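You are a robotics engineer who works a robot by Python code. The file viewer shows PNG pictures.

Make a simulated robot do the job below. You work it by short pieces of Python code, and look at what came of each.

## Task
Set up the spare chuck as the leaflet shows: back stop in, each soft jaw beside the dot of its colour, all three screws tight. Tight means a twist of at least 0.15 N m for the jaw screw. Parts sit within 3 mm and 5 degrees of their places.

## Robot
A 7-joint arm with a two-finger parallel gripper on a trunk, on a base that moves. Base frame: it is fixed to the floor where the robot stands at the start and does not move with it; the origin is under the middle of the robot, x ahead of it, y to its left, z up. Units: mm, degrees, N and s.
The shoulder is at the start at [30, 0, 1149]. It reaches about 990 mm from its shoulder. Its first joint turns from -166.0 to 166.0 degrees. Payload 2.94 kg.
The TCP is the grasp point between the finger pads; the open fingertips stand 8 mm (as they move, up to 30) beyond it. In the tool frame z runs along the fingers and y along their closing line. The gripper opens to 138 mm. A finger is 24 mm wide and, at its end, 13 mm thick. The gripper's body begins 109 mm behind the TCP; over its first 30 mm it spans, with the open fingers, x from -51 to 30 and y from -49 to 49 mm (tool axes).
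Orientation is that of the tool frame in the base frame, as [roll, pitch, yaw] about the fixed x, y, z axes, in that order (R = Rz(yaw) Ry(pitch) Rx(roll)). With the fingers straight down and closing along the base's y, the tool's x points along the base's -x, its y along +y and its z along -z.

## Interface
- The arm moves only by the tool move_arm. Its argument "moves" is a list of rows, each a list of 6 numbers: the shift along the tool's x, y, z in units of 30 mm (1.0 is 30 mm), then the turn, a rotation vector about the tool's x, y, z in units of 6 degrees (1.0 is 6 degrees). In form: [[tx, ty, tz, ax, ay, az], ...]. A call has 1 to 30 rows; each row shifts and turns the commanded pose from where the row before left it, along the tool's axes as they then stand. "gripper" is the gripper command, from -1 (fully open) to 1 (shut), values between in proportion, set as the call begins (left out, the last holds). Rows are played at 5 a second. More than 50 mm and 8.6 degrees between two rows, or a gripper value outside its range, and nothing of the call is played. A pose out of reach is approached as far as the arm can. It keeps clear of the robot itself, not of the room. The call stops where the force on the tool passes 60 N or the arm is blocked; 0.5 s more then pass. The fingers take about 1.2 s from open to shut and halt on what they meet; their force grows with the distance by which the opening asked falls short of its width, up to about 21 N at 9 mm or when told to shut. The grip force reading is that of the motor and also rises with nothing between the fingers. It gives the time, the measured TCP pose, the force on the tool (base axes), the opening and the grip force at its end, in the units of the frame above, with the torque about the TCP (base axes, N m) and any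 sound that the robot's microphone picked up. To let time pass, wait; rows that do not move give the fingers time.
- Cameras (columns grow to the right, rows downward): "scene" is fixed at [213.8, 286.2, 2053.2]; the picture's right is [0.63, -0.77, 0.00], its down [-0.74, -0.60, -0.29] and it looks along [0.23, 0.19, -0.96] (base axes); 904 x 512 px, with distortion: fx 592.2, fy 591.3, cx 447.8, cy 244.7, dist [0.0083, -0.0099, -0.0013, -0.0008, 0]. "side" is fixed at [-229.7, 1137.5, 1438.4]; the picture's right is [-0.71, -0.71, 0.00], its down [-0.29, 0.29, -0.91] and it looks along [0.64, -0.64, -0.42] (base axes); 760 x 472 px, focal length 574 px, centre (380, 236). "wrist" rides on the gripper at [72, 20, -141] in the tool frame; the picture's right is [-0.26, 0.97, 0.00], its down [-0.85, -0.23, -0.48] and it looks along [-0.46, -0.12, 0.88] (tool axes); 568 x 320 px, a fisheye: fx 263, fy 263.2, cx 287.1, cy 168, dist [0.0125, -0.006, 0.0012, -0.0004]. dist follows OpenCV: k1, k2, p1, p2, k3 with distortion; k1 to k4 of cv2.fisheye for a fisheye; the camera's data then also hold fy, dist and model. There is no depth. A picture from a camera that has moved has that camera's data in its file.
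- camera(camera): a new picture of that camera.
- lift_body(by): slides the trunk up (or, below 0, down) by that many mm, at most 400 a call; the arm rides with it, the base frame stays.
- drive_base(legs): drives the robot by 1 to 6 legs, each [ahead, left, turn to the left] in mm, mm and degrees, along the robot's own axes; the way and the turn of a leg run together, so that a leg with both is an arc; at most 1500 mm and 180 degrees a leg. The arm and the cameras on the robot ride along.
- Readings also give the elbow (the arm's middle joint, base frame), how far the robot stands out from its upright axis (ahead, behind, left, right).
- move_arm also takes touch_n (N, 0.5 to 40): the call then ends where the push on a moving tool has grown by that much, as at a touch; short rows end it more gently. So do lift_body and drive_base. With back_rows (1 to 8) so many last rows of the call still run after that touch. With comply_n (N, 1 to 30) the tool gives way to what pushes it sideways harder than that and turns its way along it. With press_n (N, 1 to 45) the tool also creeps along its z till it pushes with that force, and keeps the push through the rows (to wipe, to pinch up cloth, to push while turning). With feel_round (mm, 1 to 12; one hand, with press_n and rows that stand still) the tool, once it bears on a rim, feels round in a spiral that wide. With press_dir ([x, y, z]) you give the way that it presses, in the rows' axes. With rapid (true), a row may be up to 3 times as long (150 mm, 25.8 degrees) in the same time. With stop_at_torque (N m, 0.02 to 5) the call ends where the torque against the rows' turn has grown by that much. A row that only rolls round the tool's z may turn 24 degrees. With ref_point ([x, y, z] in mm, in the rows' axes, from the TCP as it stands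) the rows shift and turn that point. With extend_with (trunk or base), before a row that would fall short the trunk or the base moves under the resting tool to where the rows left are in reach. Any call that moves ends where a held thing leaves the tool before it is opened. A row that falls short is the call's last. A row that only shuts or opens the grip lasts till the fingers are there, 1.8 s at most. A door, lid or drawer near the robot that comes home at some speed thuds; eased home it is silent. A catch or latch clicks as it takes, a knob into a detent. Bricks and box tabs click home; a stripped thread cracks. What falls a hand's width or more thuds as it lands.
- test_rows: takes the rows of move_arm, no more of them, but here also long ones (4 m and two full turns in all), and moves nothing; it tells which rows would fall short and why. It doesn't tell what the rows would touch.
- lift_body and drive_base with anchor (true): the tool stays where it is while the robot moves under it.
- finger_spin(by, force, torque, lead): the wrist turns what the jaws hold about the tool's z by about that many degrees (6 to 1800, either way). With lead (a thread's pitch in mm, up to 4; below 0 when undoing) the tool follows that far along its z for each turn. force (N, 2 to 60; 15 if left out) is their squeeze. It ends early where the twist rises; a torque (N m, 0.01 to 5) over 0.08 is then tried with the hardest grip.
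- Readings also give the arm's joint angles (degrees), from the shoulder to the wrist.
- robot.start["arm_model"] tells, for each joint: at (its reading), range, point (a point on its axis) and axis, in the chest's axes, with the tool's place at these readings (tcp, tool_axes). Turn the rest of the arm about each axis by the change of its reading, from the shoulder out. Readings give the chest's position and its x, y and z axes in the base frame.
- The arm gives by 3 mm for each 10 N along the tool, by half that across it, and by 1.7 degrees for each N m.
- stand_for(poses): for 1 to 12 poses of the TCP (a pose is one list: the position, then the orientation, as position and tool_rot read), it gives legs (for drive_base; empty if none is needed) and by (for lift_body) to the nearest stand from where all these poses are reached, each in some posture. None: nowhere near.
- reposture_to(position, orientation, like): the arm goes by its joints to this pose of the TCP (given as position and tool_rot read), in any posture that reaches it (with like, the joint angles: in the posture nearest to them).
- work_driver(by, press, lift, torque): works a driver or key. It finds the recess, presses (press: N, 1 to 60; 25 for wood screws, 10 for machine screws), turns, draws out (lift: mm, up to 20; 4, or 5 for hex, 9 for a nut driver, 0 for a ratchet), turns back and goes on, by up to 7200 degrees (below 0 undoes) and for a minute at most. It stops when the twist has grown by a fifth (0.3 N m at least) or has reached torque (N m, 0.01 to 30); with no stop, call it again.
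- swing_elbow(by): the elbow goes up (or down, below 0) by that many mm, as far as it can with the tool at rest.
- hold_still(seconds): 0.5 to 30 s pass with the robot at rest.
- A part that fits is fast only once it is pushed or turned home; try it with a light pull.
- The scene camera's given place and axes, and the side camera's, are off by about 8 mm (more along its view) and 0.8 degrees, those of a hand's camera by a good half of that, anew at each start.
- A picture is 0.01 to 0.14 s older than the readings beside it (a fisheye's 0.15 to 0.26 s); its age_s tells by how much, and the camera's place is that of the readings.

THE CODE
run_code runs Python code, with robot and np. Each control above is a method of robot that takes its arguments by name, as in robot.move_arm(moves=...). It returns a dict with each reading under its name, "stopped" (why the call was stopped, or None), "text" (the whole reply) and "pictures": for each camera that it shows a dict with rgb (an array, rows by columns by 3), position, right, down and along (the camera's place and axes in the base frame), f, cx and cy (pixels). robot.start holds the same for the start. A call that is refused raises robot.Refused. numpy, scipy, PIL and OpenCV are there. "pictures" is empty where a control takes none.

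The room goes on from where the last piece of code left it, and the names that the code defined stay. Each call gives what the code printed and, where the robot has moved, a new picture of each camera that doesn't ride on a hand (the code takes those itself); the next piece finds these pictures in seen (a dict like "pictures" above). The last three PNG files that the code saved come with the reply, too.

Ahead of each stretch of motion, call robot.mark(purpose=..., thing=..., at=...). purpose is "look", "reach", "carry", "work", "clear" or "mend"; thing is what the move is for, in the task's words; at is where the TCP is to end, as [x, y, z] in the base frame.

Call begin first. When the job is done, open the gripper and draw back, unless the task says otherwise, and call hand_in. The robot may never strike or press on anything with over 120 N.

Request:
begin()

```text
The code runs in /workdir/runs/start0.
time_s: 0.0
position: [2.0, 353.8, 1263.1]
tool_rot: [180.0, 0.0, -180.0]
ft_force: [0.0, 0.4, -0.3]
ft_torque: [0.01, -0.01, -0.01]
gripper_width: 138.1
finger_force: 0.0
joint angles: [12.0, -41.9, 61.8, 96.3, 37.2, 103.4, 52.2]
elbow: [-186.4, 76.4, 1426.9]
trunk travel left (down, up): [-369.0, 85.0]
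robot x, y, heading: [1.8, -1.1, 0.1]
stands out: [283.0, 283.0, 447.0, 283.0]
chest position: [-0.4, 0.6, 1148.3]
chest axes: [[1.0, 0.0, 0.0], [0.0, 1.0, 0.0], [0.0, 0.0, 1.0]]
at 0 s; pictures: scene, side
```

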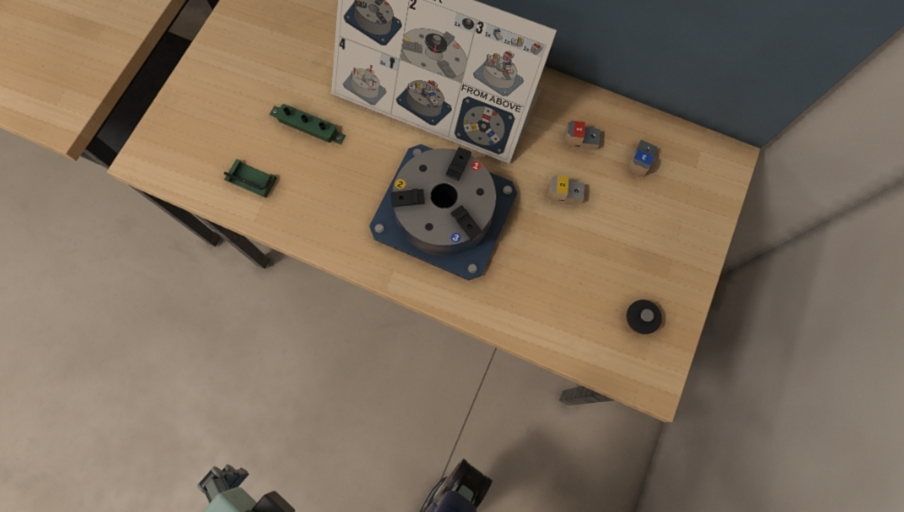

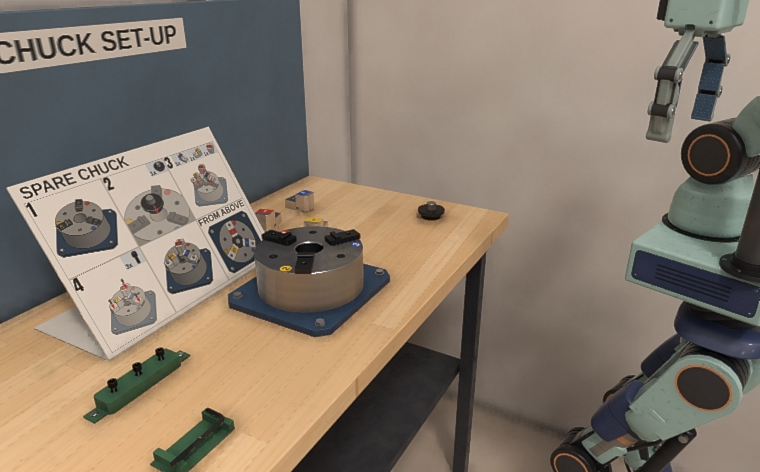

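```python
import numpy as np, cv2
from PIL import Image
print(robot.start.keys())
for k,v in robot.start.items():
    if k not in('pictures','text'): print(k,v)
for n,p in robot.start['pictures'].items():
    print(n,{k:v for k,v in p.items() if k!='rgb'})
def crop(rgb,x0,y0,x1,y1,s,name):
    im=Image.fromarray(np.asarray(rgb).astype(np.uint8)).crop((x0,y0,x1,y1)).resize(((x1-x0)*s,(y1-y0)*s),Image.BICUBIC); im.save(name)
sc=robot.start['pictures']['scene']; sd=robot.start['pictures']['side']
crop(sc['rgb'],310,0,570,170,5,'a.png')
crop(sd['rgb'],0,120,280,370,4,'b.png')
w=robot.camera(camera='wrist')
print(w['text'])
Image.fromarray(w['pictures']['wrist']['rgb']).save('c.png')
print({k:v for k,v in w['pictures']['wrist'].items() if k!='rgb'})
```

```text
dict_keys(['stopped', 'text', 'time_s', 'position', 'tool_rot', 'ft_force', 'ft_torque', 'gripper_width', 'finger_force', 'joint angles', 'elbow', 'trunk travel left (down, up)', 'robot x, y, heading', 'stands out', 'chest position', 'chest axes', 'pictures', 'arm_model'])
stopped None
time_s 0.0
position [2.0, 353.8, 1263.1]
tool_rot [180.0, 0.0, -180.0]
ft_force [0.0, 0.4, -0.3]
ft_torque [0.01, -0.01, -0.01]
gripper_width 138.1
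finger_force 0.0
joint angles [12.0, -41.9, 61.8, 96.3, 37.2, 103.4, 52.2]
elbow [-186.4, 76.4, 1426.9]
trunk travel left (down, up) [-369.0, 85.0]
robot x, y, heading [1.8, -1.1, 0.1]
stands out [283.0, 283.0, 447.0, 283.0]
chest position [-0.4, 0.6, 1148.3]
chest axes [[1.0, 0.0, 0.0], [0.0, 1.0, 0.0], [0.0, 0.0, 1.0]]
arm_model {'at': [12.03, -41.86, 61.84, 96.28, 37.23, 103.36, 52.21], 'range': [[-164.0, 164.0], [-84.0, 118.0], [-147.0, 147.0], [2.0, 147.0], [-164.0, 164.0], [-115.0, 115.0], [-172.0, 172.0]], 'point': [[30.0, 0.0, -140.0], [30.0, 0.0, 0.0], [-40.5, 15.0, 80.4], [-186.9, 77.1, 278.9], [-140.4, 170.9, 331.3], [1.4, 353.9, 386.5], [1.4, 353.9, 316.5]], 'axis': [[0.0, 0.0, -1.0], [0.2085, 0.978, 0.0], [-0.6526, 0.1391, 0.7448], [-0.5438, 0.5985, -0.5883], [0.5958, 0.769, 0.2316], [-0.7905, 0.6124, 0.0003], [0.0001, 0.0006, -1.0]], 'slides': [False, False, False, False, False, False, False], 'tcp': [1.5, 354.1, 114.5], 'tool_axes': [[-1.0, -0.0005, -0.0001], [-0.0005, 1.0, 0.0006], [0.0001, 0.0006, -1.0]]}
scene {'position': array([ 213.8,  286.2, 2053.2]), 'right': array([ 0.6329, -0.7742,  0.    ]), 'down': array([-0.7401, -0.605 , -0.2937]), 'along': array([ 0.2274,  0.1859, -0.9559]), 'f': 592.2, 'cx': 447.8, 'cy': 244.7, 'fy': 591.3, 'dist': array([ 0.0083, -0.0099, -0.0013, -0.0008,  0.    ]), 'model': 'radial', 'age_s': 0.041}
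wrist {'position': array([ -70.5,  373.3, 1404.7]), 'right': array([2.622e-01, 9.650e-01, 9.000e-04]), 'down': array([ 0.8486, -0.231 ,  0.4758]), 'along': array([ 0.4594, -0.1241, -0.8795]), 'f': 263.0, 'cx': 287.1, 'cy': 168.0, 'fy': 263.2, 'dist': array([ 0.0125, -0.006 ,  0.0012, -0.0004]), 'model': 'fisheye', 'age_s': 0.186}
side {'position': array([-229.7, 1137.5, 1438.4]), 'right': array([-0.7076, -0.7066,  0.    ]), 'down': array([-0.2936,  0.294 , -0.9096]), 'along': array([ 0.6428, -0.6436, -0.4154]), 'f': 573.7, 'cx': 380.0, 'cy': 236.0, 'age_s': 0.051}
taken
{'position': array([ -70.5,  373.3, 1404.7]), 'right': array([2.622e-01, 9.650e-01, 9.000e-04]), 'down': array([ 0.8486, -0.231 ,  0.4758]), 'along': array([ 0.4594, -0.1241, -0.8795]), 'f': 263.0, 'cx': 287.1, 'cy': 168.0, 'fy': 263.2, 'dist': array([ 0.0125, -0.006 ,  0.0012, -0.0004]), 'model': 'fisheye', 'age_s': 0.186}
at 0 s; pictures: a.png, b.png, c.png
```

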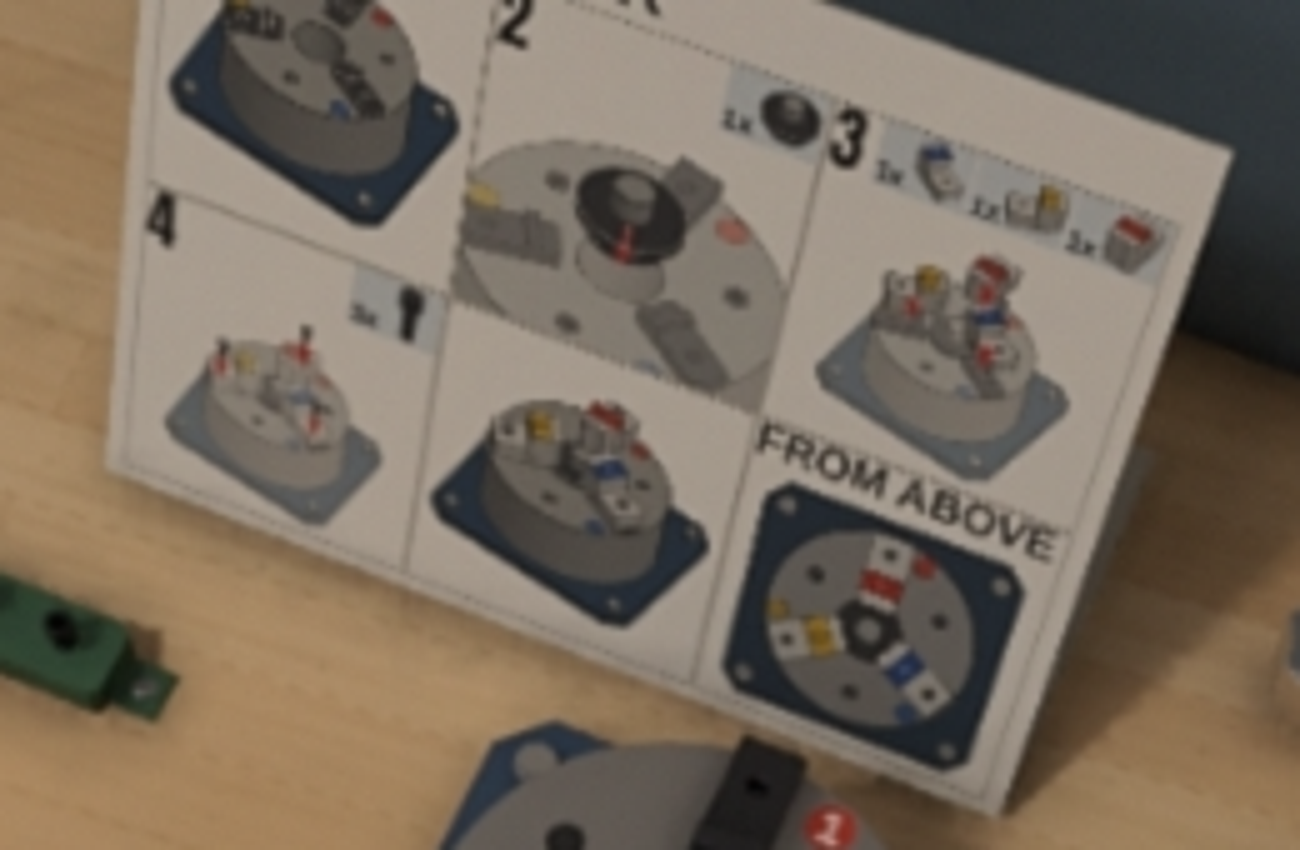

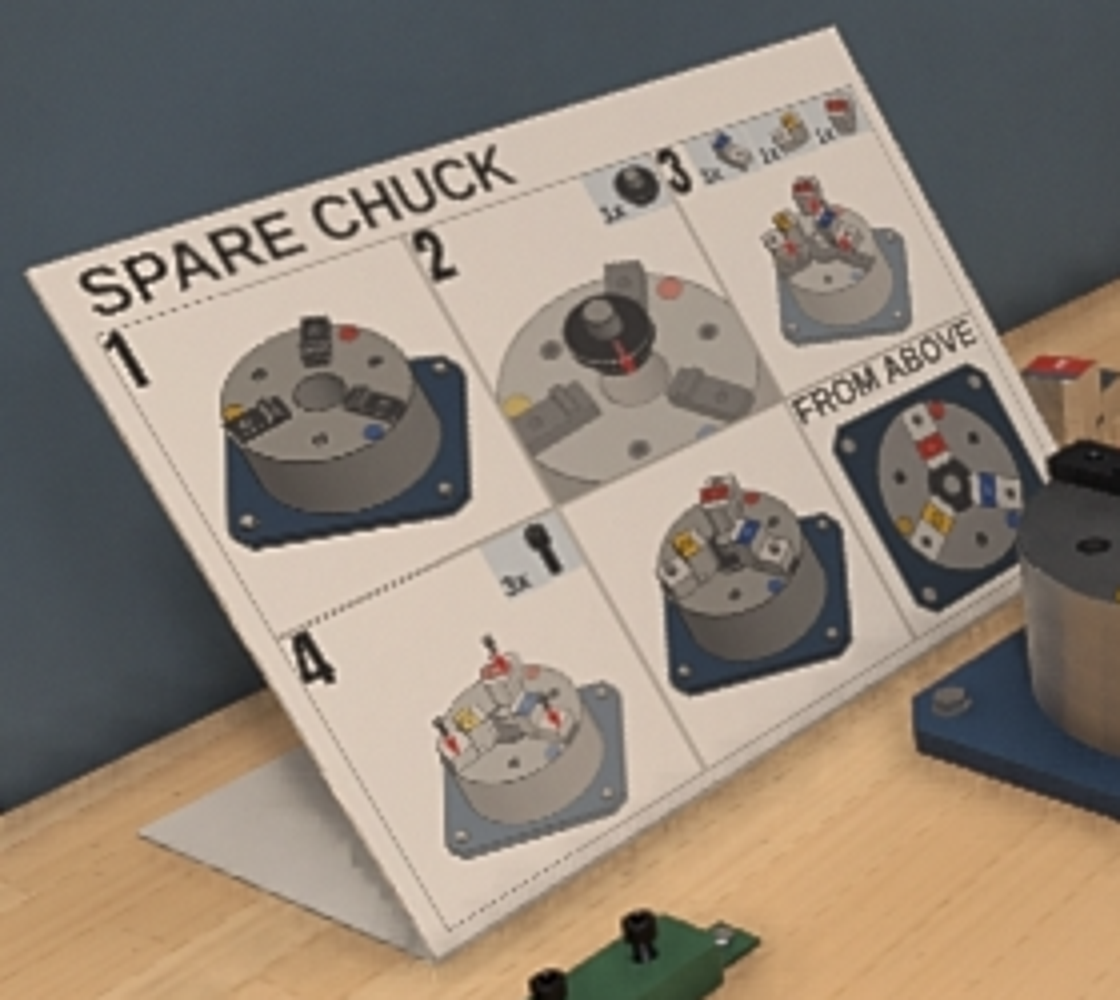

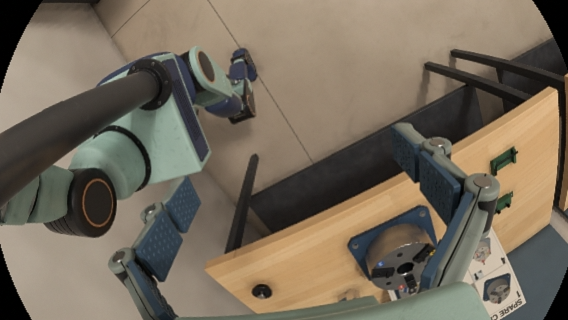

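```python
def avg(cam,n=6):
    ps=[robot.camera(camera=cam)['pictures'][cam] for _ in range(n)]
    p=dict(ps[-1]); p['rgb']=np.mean([q['rgb'].astype(float) for q in ps],0).round().astype(np.uint8); return p
sc=avg('scene');sd=avg('side')
crop(sc['rgb'],210,90,360,210,8,'a.png')
crop(sd['rgb'],70,335,250,472,7,'b.png')
crop(sc['rgb'],360,110,680,340,4,'c.png')
```

```text
at 0 s; pictures: a.png, b.png, c.png
```

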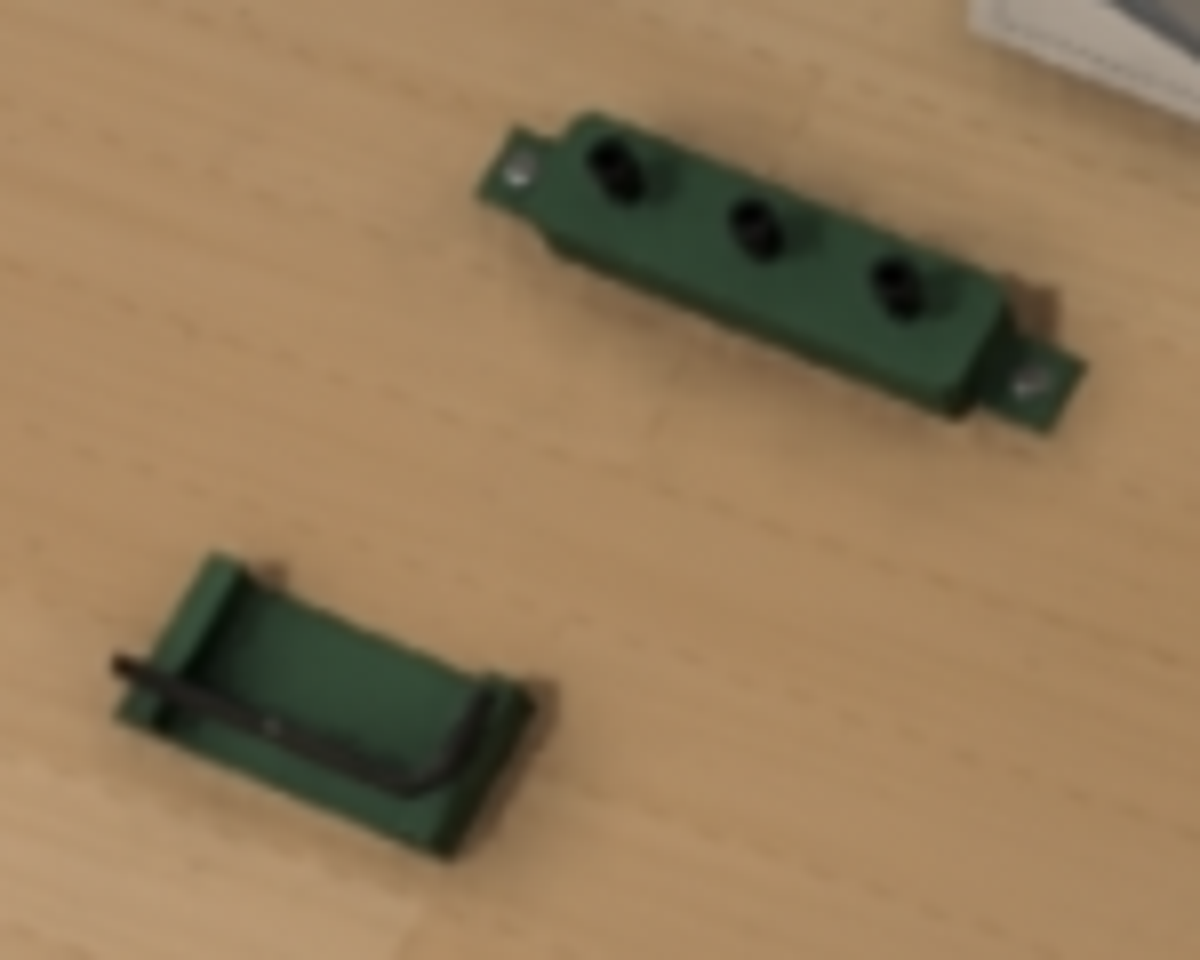

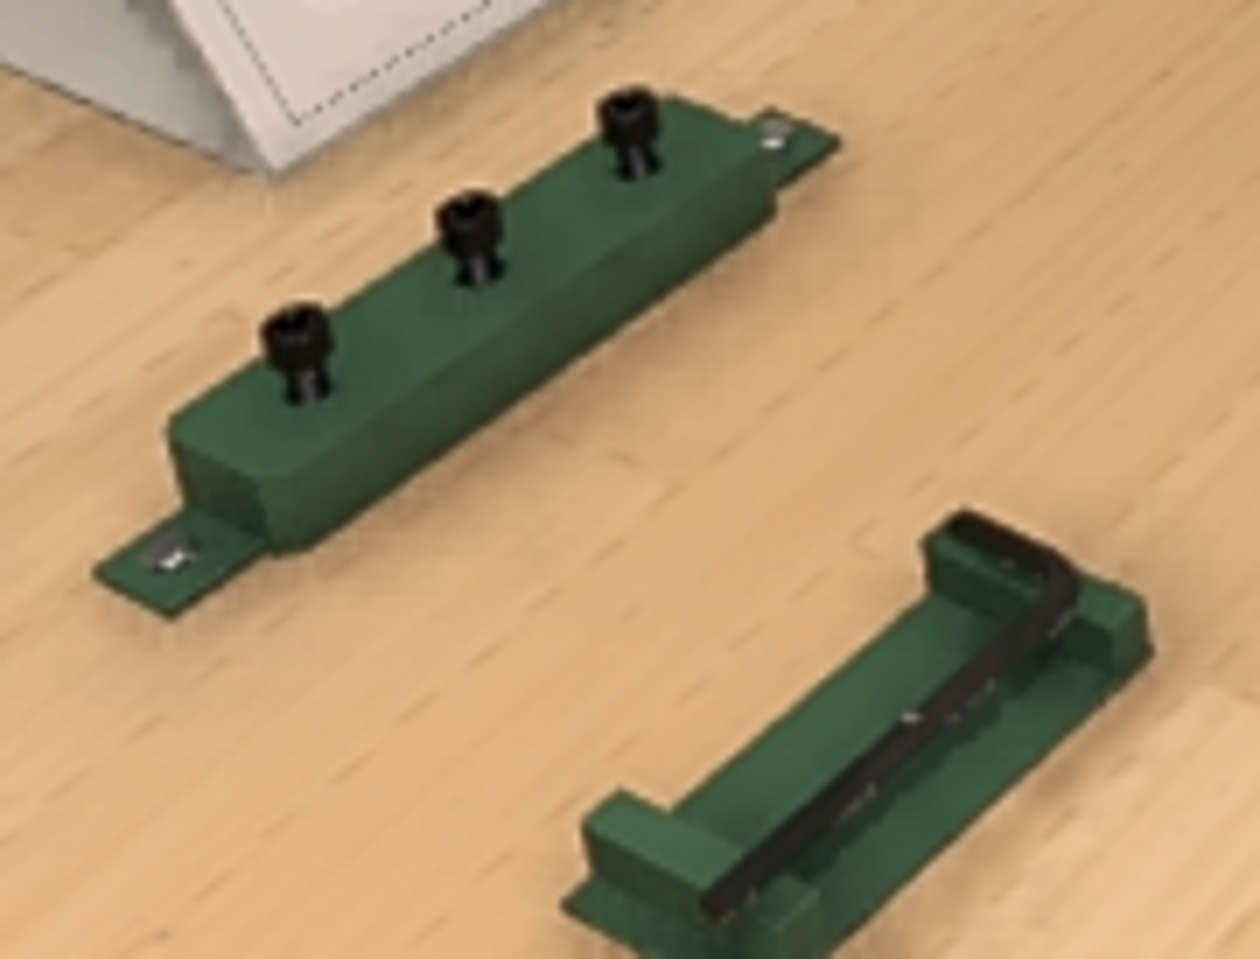

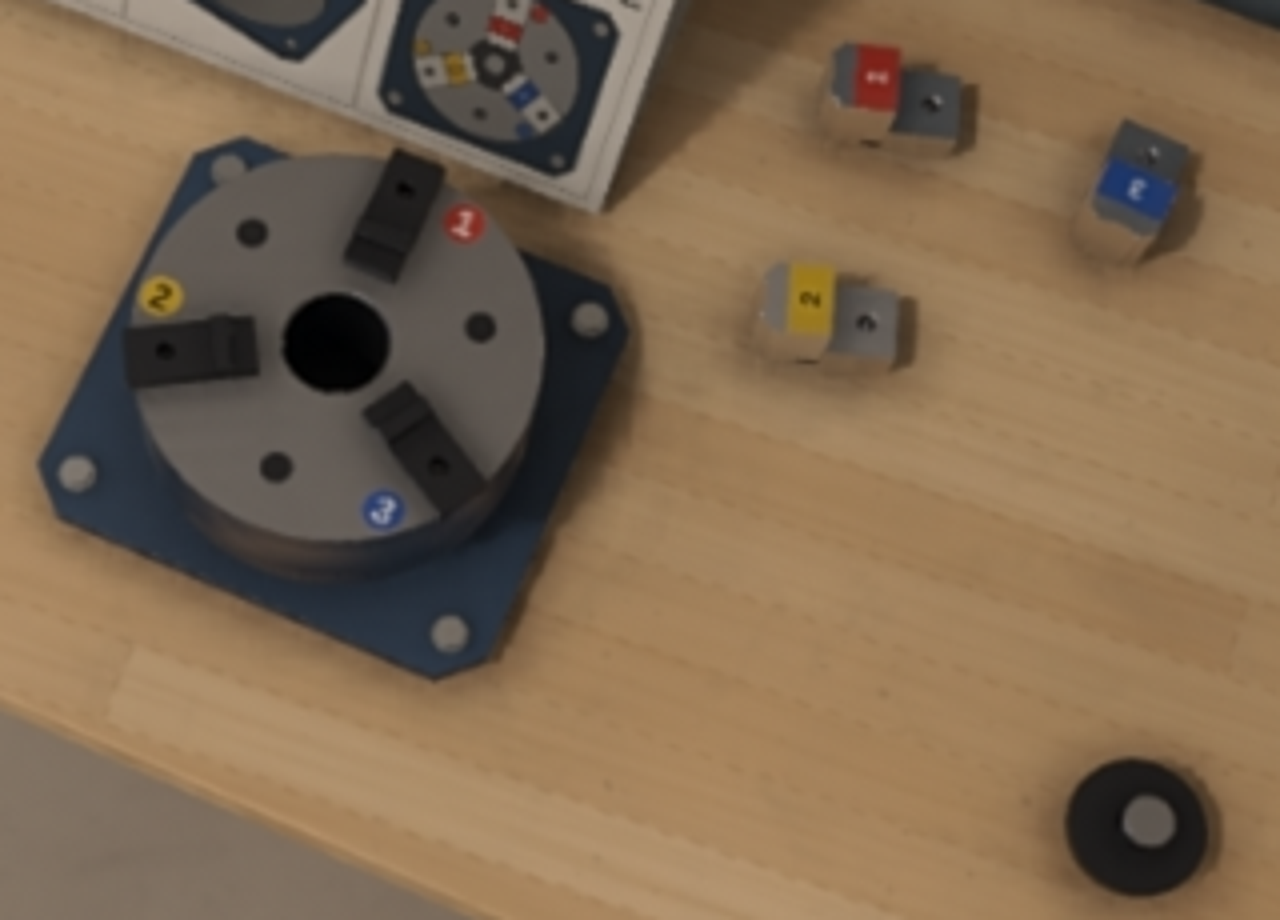

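```python
crop(sd['rgb'],220,175,460,345,6,'a.png')
crop(sc['rgb'],535,110,675,215,9,'b.png')
crop(sc['rgb'],365,135,525,285,7,'c.png')
```

```text
at 0 s; pictures: a.png, b.png, c.png
```

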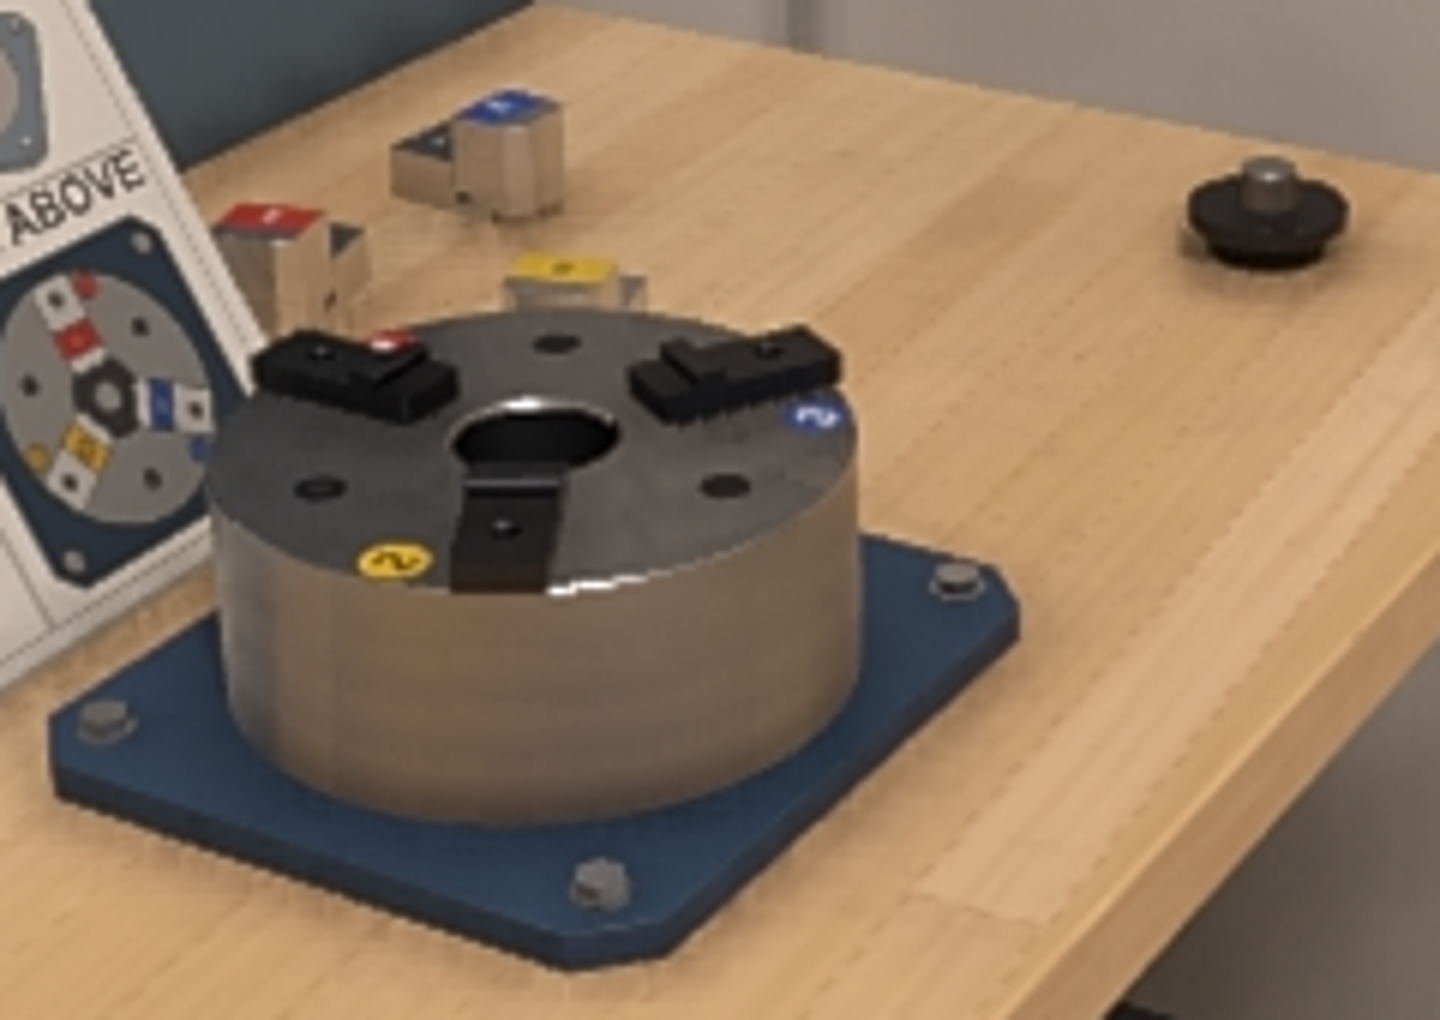

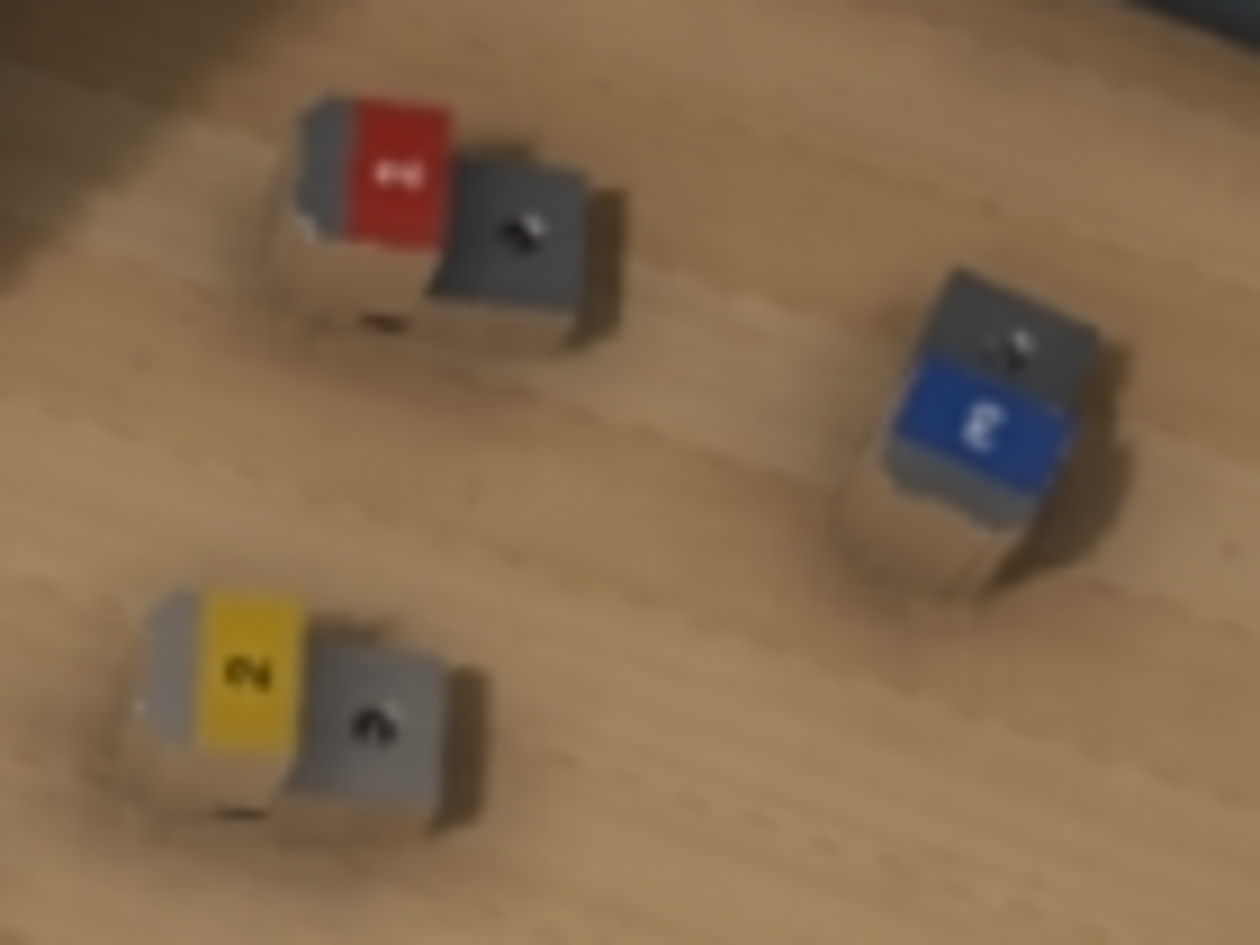

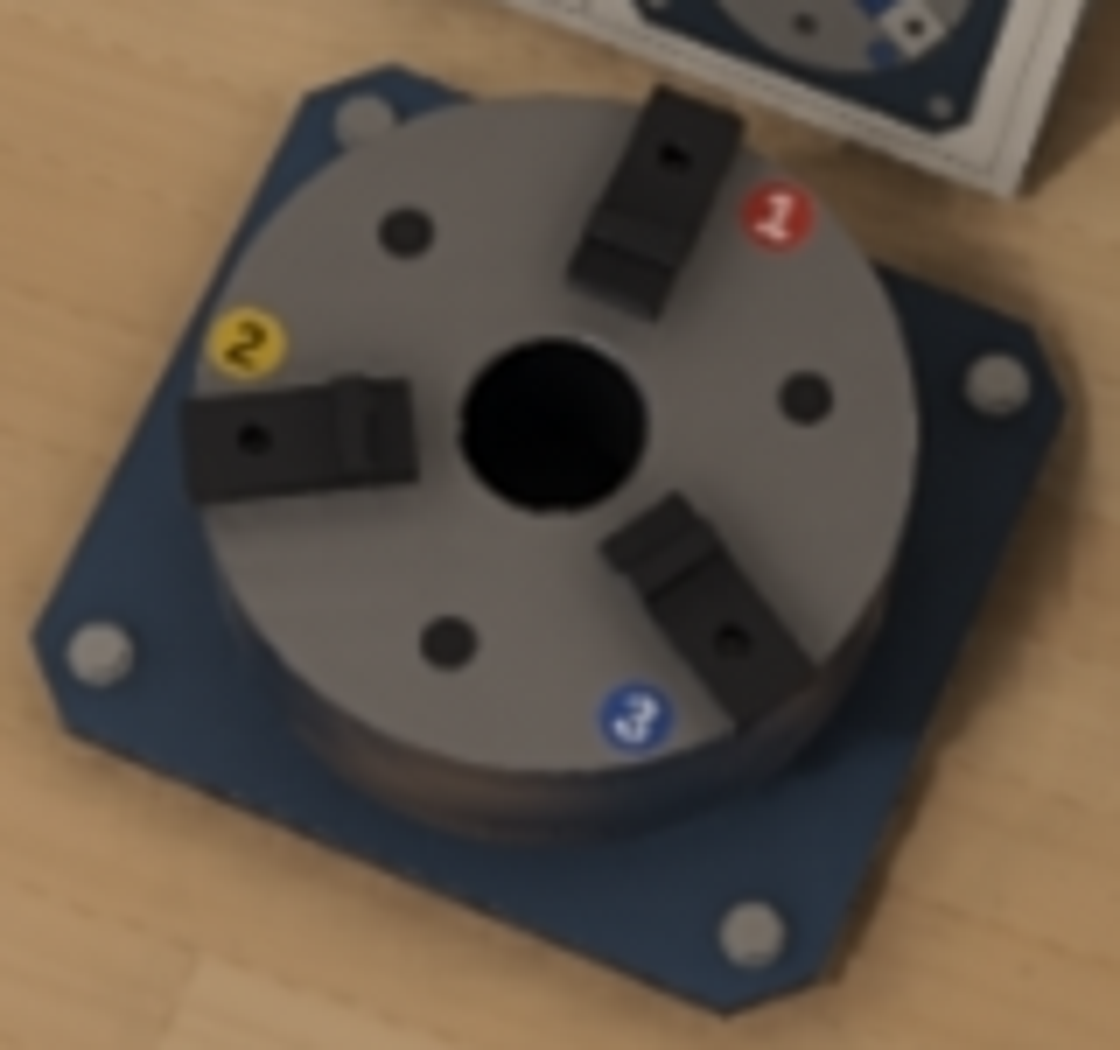

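```python
from scipy.spatial.transform import Rotation as Rot
from scipy.optimize import least_squares
np.set_printoptions(precision=2,suppress=True,linewidth=160)
def camR(p):
    R=np.array([p['right'],p['down'],p['along']],float).T
    u,s,vt=np.linalg.svd(R); return u@vt
def K(p): return np.array([[p['f'],0,p['cx']],[0,p.get('fy',p['f']),p['cy']],[0,0,1.]])
def ray(p,uv):
    uv=np.array(uv,float).reshape(-1,1,2)
    m=p.get('model')
    if m=='fisheye':
        x=(uv[:,0,0]-p['cx'])/p['f']; y=(uv[:,0,1]-p['cy'])/p['fy']; td=np.hypot(x,y); t=td.copy(); k=p['dist']
        for _ in range(20): t=td/(1+k[0]*t**2+k[1]*t**4+k[2]*t**6+k[3]*t**8)
        d=np.stack([np.sin(t)*x/np.maximum(td,1e-9),np.sin(t)*y/np.maximum(td,1e-9),np.cos(t)],1)
    else:
        n=cv2.undistortPoints(uv,K(p),np.array(p['dist']) if m else None)[:,0]
        d=np.c_[n,np.ones(len(n))]
    d=d@camR(p).T; d/=np.linalg.norm(d,axis=1)[:,None]
    return d[0] if len(d)==1 else d
def proj(p,X):
    X=np.array(X,float); one=X.ndim==1; X=X.reshape(-1,3)
    c=(X-np.array(p['position']))@camR(p); m=p.get('model')
    if m=='fisheye':
        r=np.hypot(c[:,0],c[:,1]); t=np.arctan2(r,c[:,2]); k=p['dist']
        td=t*(1+k[0]*t**2+k[1]*t**4+k[2]*t**6+k[3]*t**8); x=td*c[:,0]/np.maximum(r,1e-9); y=td*c[:,1]/np.maximum(r,1e-9)
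    else:
        x=c[:,0]/c[:,2]; y=c[:,1]/c[:,2]
        if m:
            k1,k2,p1,p2,k3=p['dist']; r2=x*x+y*y; g=1+k1*r2+k2*r2**2+k3*r2**3
            x,y=x*g+2*p1*x*y+p2*(r2+2*x*x),y*g+p1*(r2+2*y*y)+2*p2*x*y
    uv=np.stack([p['f']*x+p['cx'],p.get('fy',p['f'])*y+p['cy']],1)
    return uv[0] if one else uv
def tri(obs):
    A=np.zeros((3,3));b=np.zeros(3)
    L=[(np.array(p['position'],float),ray(p,uv)) for p,uv in obs]
    for o,d in L:
        M=np.eye(3)-np.outer(d,d);A+=M;b+=M@o
    X=np.linalg.solve(A,b)
    return X,[float(np.linalg.norm(np.cross(X-o,d)).round(2)) for o,d in L]
def onz(p,uv,z):
    d=ray(p,uv);o=np.array(p['position'],float)
    if d.ndim==1: return o+d*(z-o[2])/d[2]
    return o+d*((z-o[2])/d[:,2])[:,None]
def px(x0,y0,s,u,v): return np.array([x0+u/s-0.5,y0+v/s-0.5])
S={'bore':(553,426),'h1':(675,155),'h2':(254,438),'h3':(732,637),'d1':(778,216),'d2':(247,343),'d3':(636,718),'A':(406,233),'B':(806,398),'C':(448,642),'bnl':(100,655),'bnr':(752,935),'bfl':(365,122)}
D={'bore':(536,436),'h1':(321,352),'h2':(505,527),'h3':(769,349),'d2':(394,561),'d3':(815,415),'d1':(390,342),'A':(320,488),'B':(556,343),'C':(725,486),'bnl':(601,876),'bnr':(957,573),'bfl':(105,712)}
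S={k:px(365,135,7,*v) for k,v in S.items()}; D={k:px(220,175,6,*v) for k,v in D.items()}
S['knob']=px(360,110,4,1149,821);D['knob']=px(220,175,6,1270,168)
S['j1']=px(535,110,9,400,175);D['j1']=px(220,175,6,270,215)
S['j2']=px(535,110,9,248,673);D['j2']=px(220,175,6,562,267)
S['j3']=px(535,110,9,983,426);D['j3']=px(220,175,6,503,106)
S['j3h']=px(535,110,9,1015,347);D['j3h']=px(220,175,6,440,141)
S['s1']=px(210,90,8,608,160);D['s1']=px(70,335,7,296,325)
S['s2']=px(210,90,8,752,220);D['s2']=px(70,335,7,469,210)
S['s3']=px(210,90,8,894,277);D['s3']=px(70,335,7,629,106)
S['r1']=px(210,90,8,519,170);D['r1']=px(70,335,7,170,553)
S['r2']=px(210,90,8,1031,381);D['r2']=px(70,335,7,773,133)
S['ktip']=px(210,90,8,116,662);D['ktip']=px(70,335,7,712,905)
S['kshort']=px(210,90,8,487,692);D['kshort']=px(70,335,7,955,522)
for k in S: print(k,*tri([(sc,S[k]),(sd,D[k])]))
print('table corner',tri([(sc,(672,421)),(sd,(508,213))]), tri([(sc,(759,149)),(sd,(309,176))]))
```

```text
bore [536.83 560.77 983.88] [4.52, 4.52]
h1 [617.79 582.7  993.79] [5.32, 5.32]
h2 [478.51 618.46 994.97] [5.12, 5.12]
h3 [517.04 482.21 994.14] [4.33, 4.33]
d1 [624.98 551.22 984.9 ] [5.17, 5.17]
d2 [501.32 641.46 984.39] [5.43, 5.43]
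d3 [486.1  490.33 983.82] [3.54, 3.54]
A [555.   628.71 984.19] [5.4, 5.4]
B [587.78 511.87 983.46] [4.53, 4.53]
C [469.84 542.95 983.95] [4.48, 4.48]
bnl [420.13 635.67 912.83] [4.57, 4.57]
bnr [475.37 438.17 912.68] [2.88, 2.88]
bfl [597.77 684.26 913.21] [5.88, 5.88]
knob [612.05 119.45 928.62] [1.85, 1.85]
j1 [846.7  448.25 936.31] [4.28, 4.28]
j2 [722.85 402.13 937.04] [3.87, 3.87]
j3 [879.17 307.65 936.3 ] [3.98, 3.98]
j3h [915.96 314.08 912.15] [3.39, 3.39]
s1 [489.29 953.62 930.94] [9.04, 9.04]
s2 [500.97 913.   930.37] [8.37, 8.37]
s3 [512.41 872.96 929.98] [8.32, 8.32]
r1 [479.09 987.82 901.35] [9.21, 9.21]
r2 [520.94 839.4  900.9 ] [7.77, 7.77]
ktip [305.84 960.27 916.66] [8.33, 8.33]
kshort [361.68 882.12 914.98] [7.11, 7.11]
table corner (array([487.14, -34.56, 891.96]), [0.76, 0.76]) (array([1083.52,  127.03,  887.05]), [2.01, 2.01])
at 0 s; pictures: none, as the robot has not moved
```

```python
crop(sd['rgb'],300,0,760,472,2,'a.png')
w0=avg('wrist')
crop(w0['rgb'],0,0,568,320,3,'b.png')
Image.fromarray(sc['rgb']).resize((1808,1024),Image.BICUBIC).save('c.png')
zt=936
for n,(a,b) in {'j1':((400,175),(522,232)),'j2':((248,673),(375,725)),'j3':((983,426),(1015,347))}.items():
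    A=onz(sc,px(535,110,9,*a),zt);B=onz(sc,px(535,110,9,*b),zt-23)
    d=A-B;print(n,A,B,np.degrees(np.arctan2(d[1],d[0])),np.hypot(*d[:2]))
for P in ([[847,448,925,180,0,-180]],[[879,308,925,180,0,-165]],[[537,561,1020,180,0,-165]],[[612,119,925,180,0,-165]],[[847,448,925,180,0,-180],[879,308,925,180,0,-165],[537,561,1020,180,0,-165],[612,119,925,180,0,-165]]):
    r=robot.stand_for(poses=P); print(r['text'] if isinstance(r,dict) else r)
```

```text
j1 [850.64 451.32 936.  ] [869.78 423.54 913.  ] 124.55948131871305 33.73724825819765
j2 [726.65 404.81 936.  ] [745.22 376.97 913.  ] 123.70252178409783 33.46688597183174
j3 [882.95 310.19 936.  ] [918.52 316.24 913.  ] -170.3481089173695 36.07439280581564
legs: None
by: None
legs: None
by: None
legs: [[150.0, 150.0, 0.0]]
by: 0.0
legs: [[75.0, 0.0, 0.0]]
by: 0.0
legs: None
by: None
at 0 s; pictures: scene, side, a.png, b.png, c.png
```

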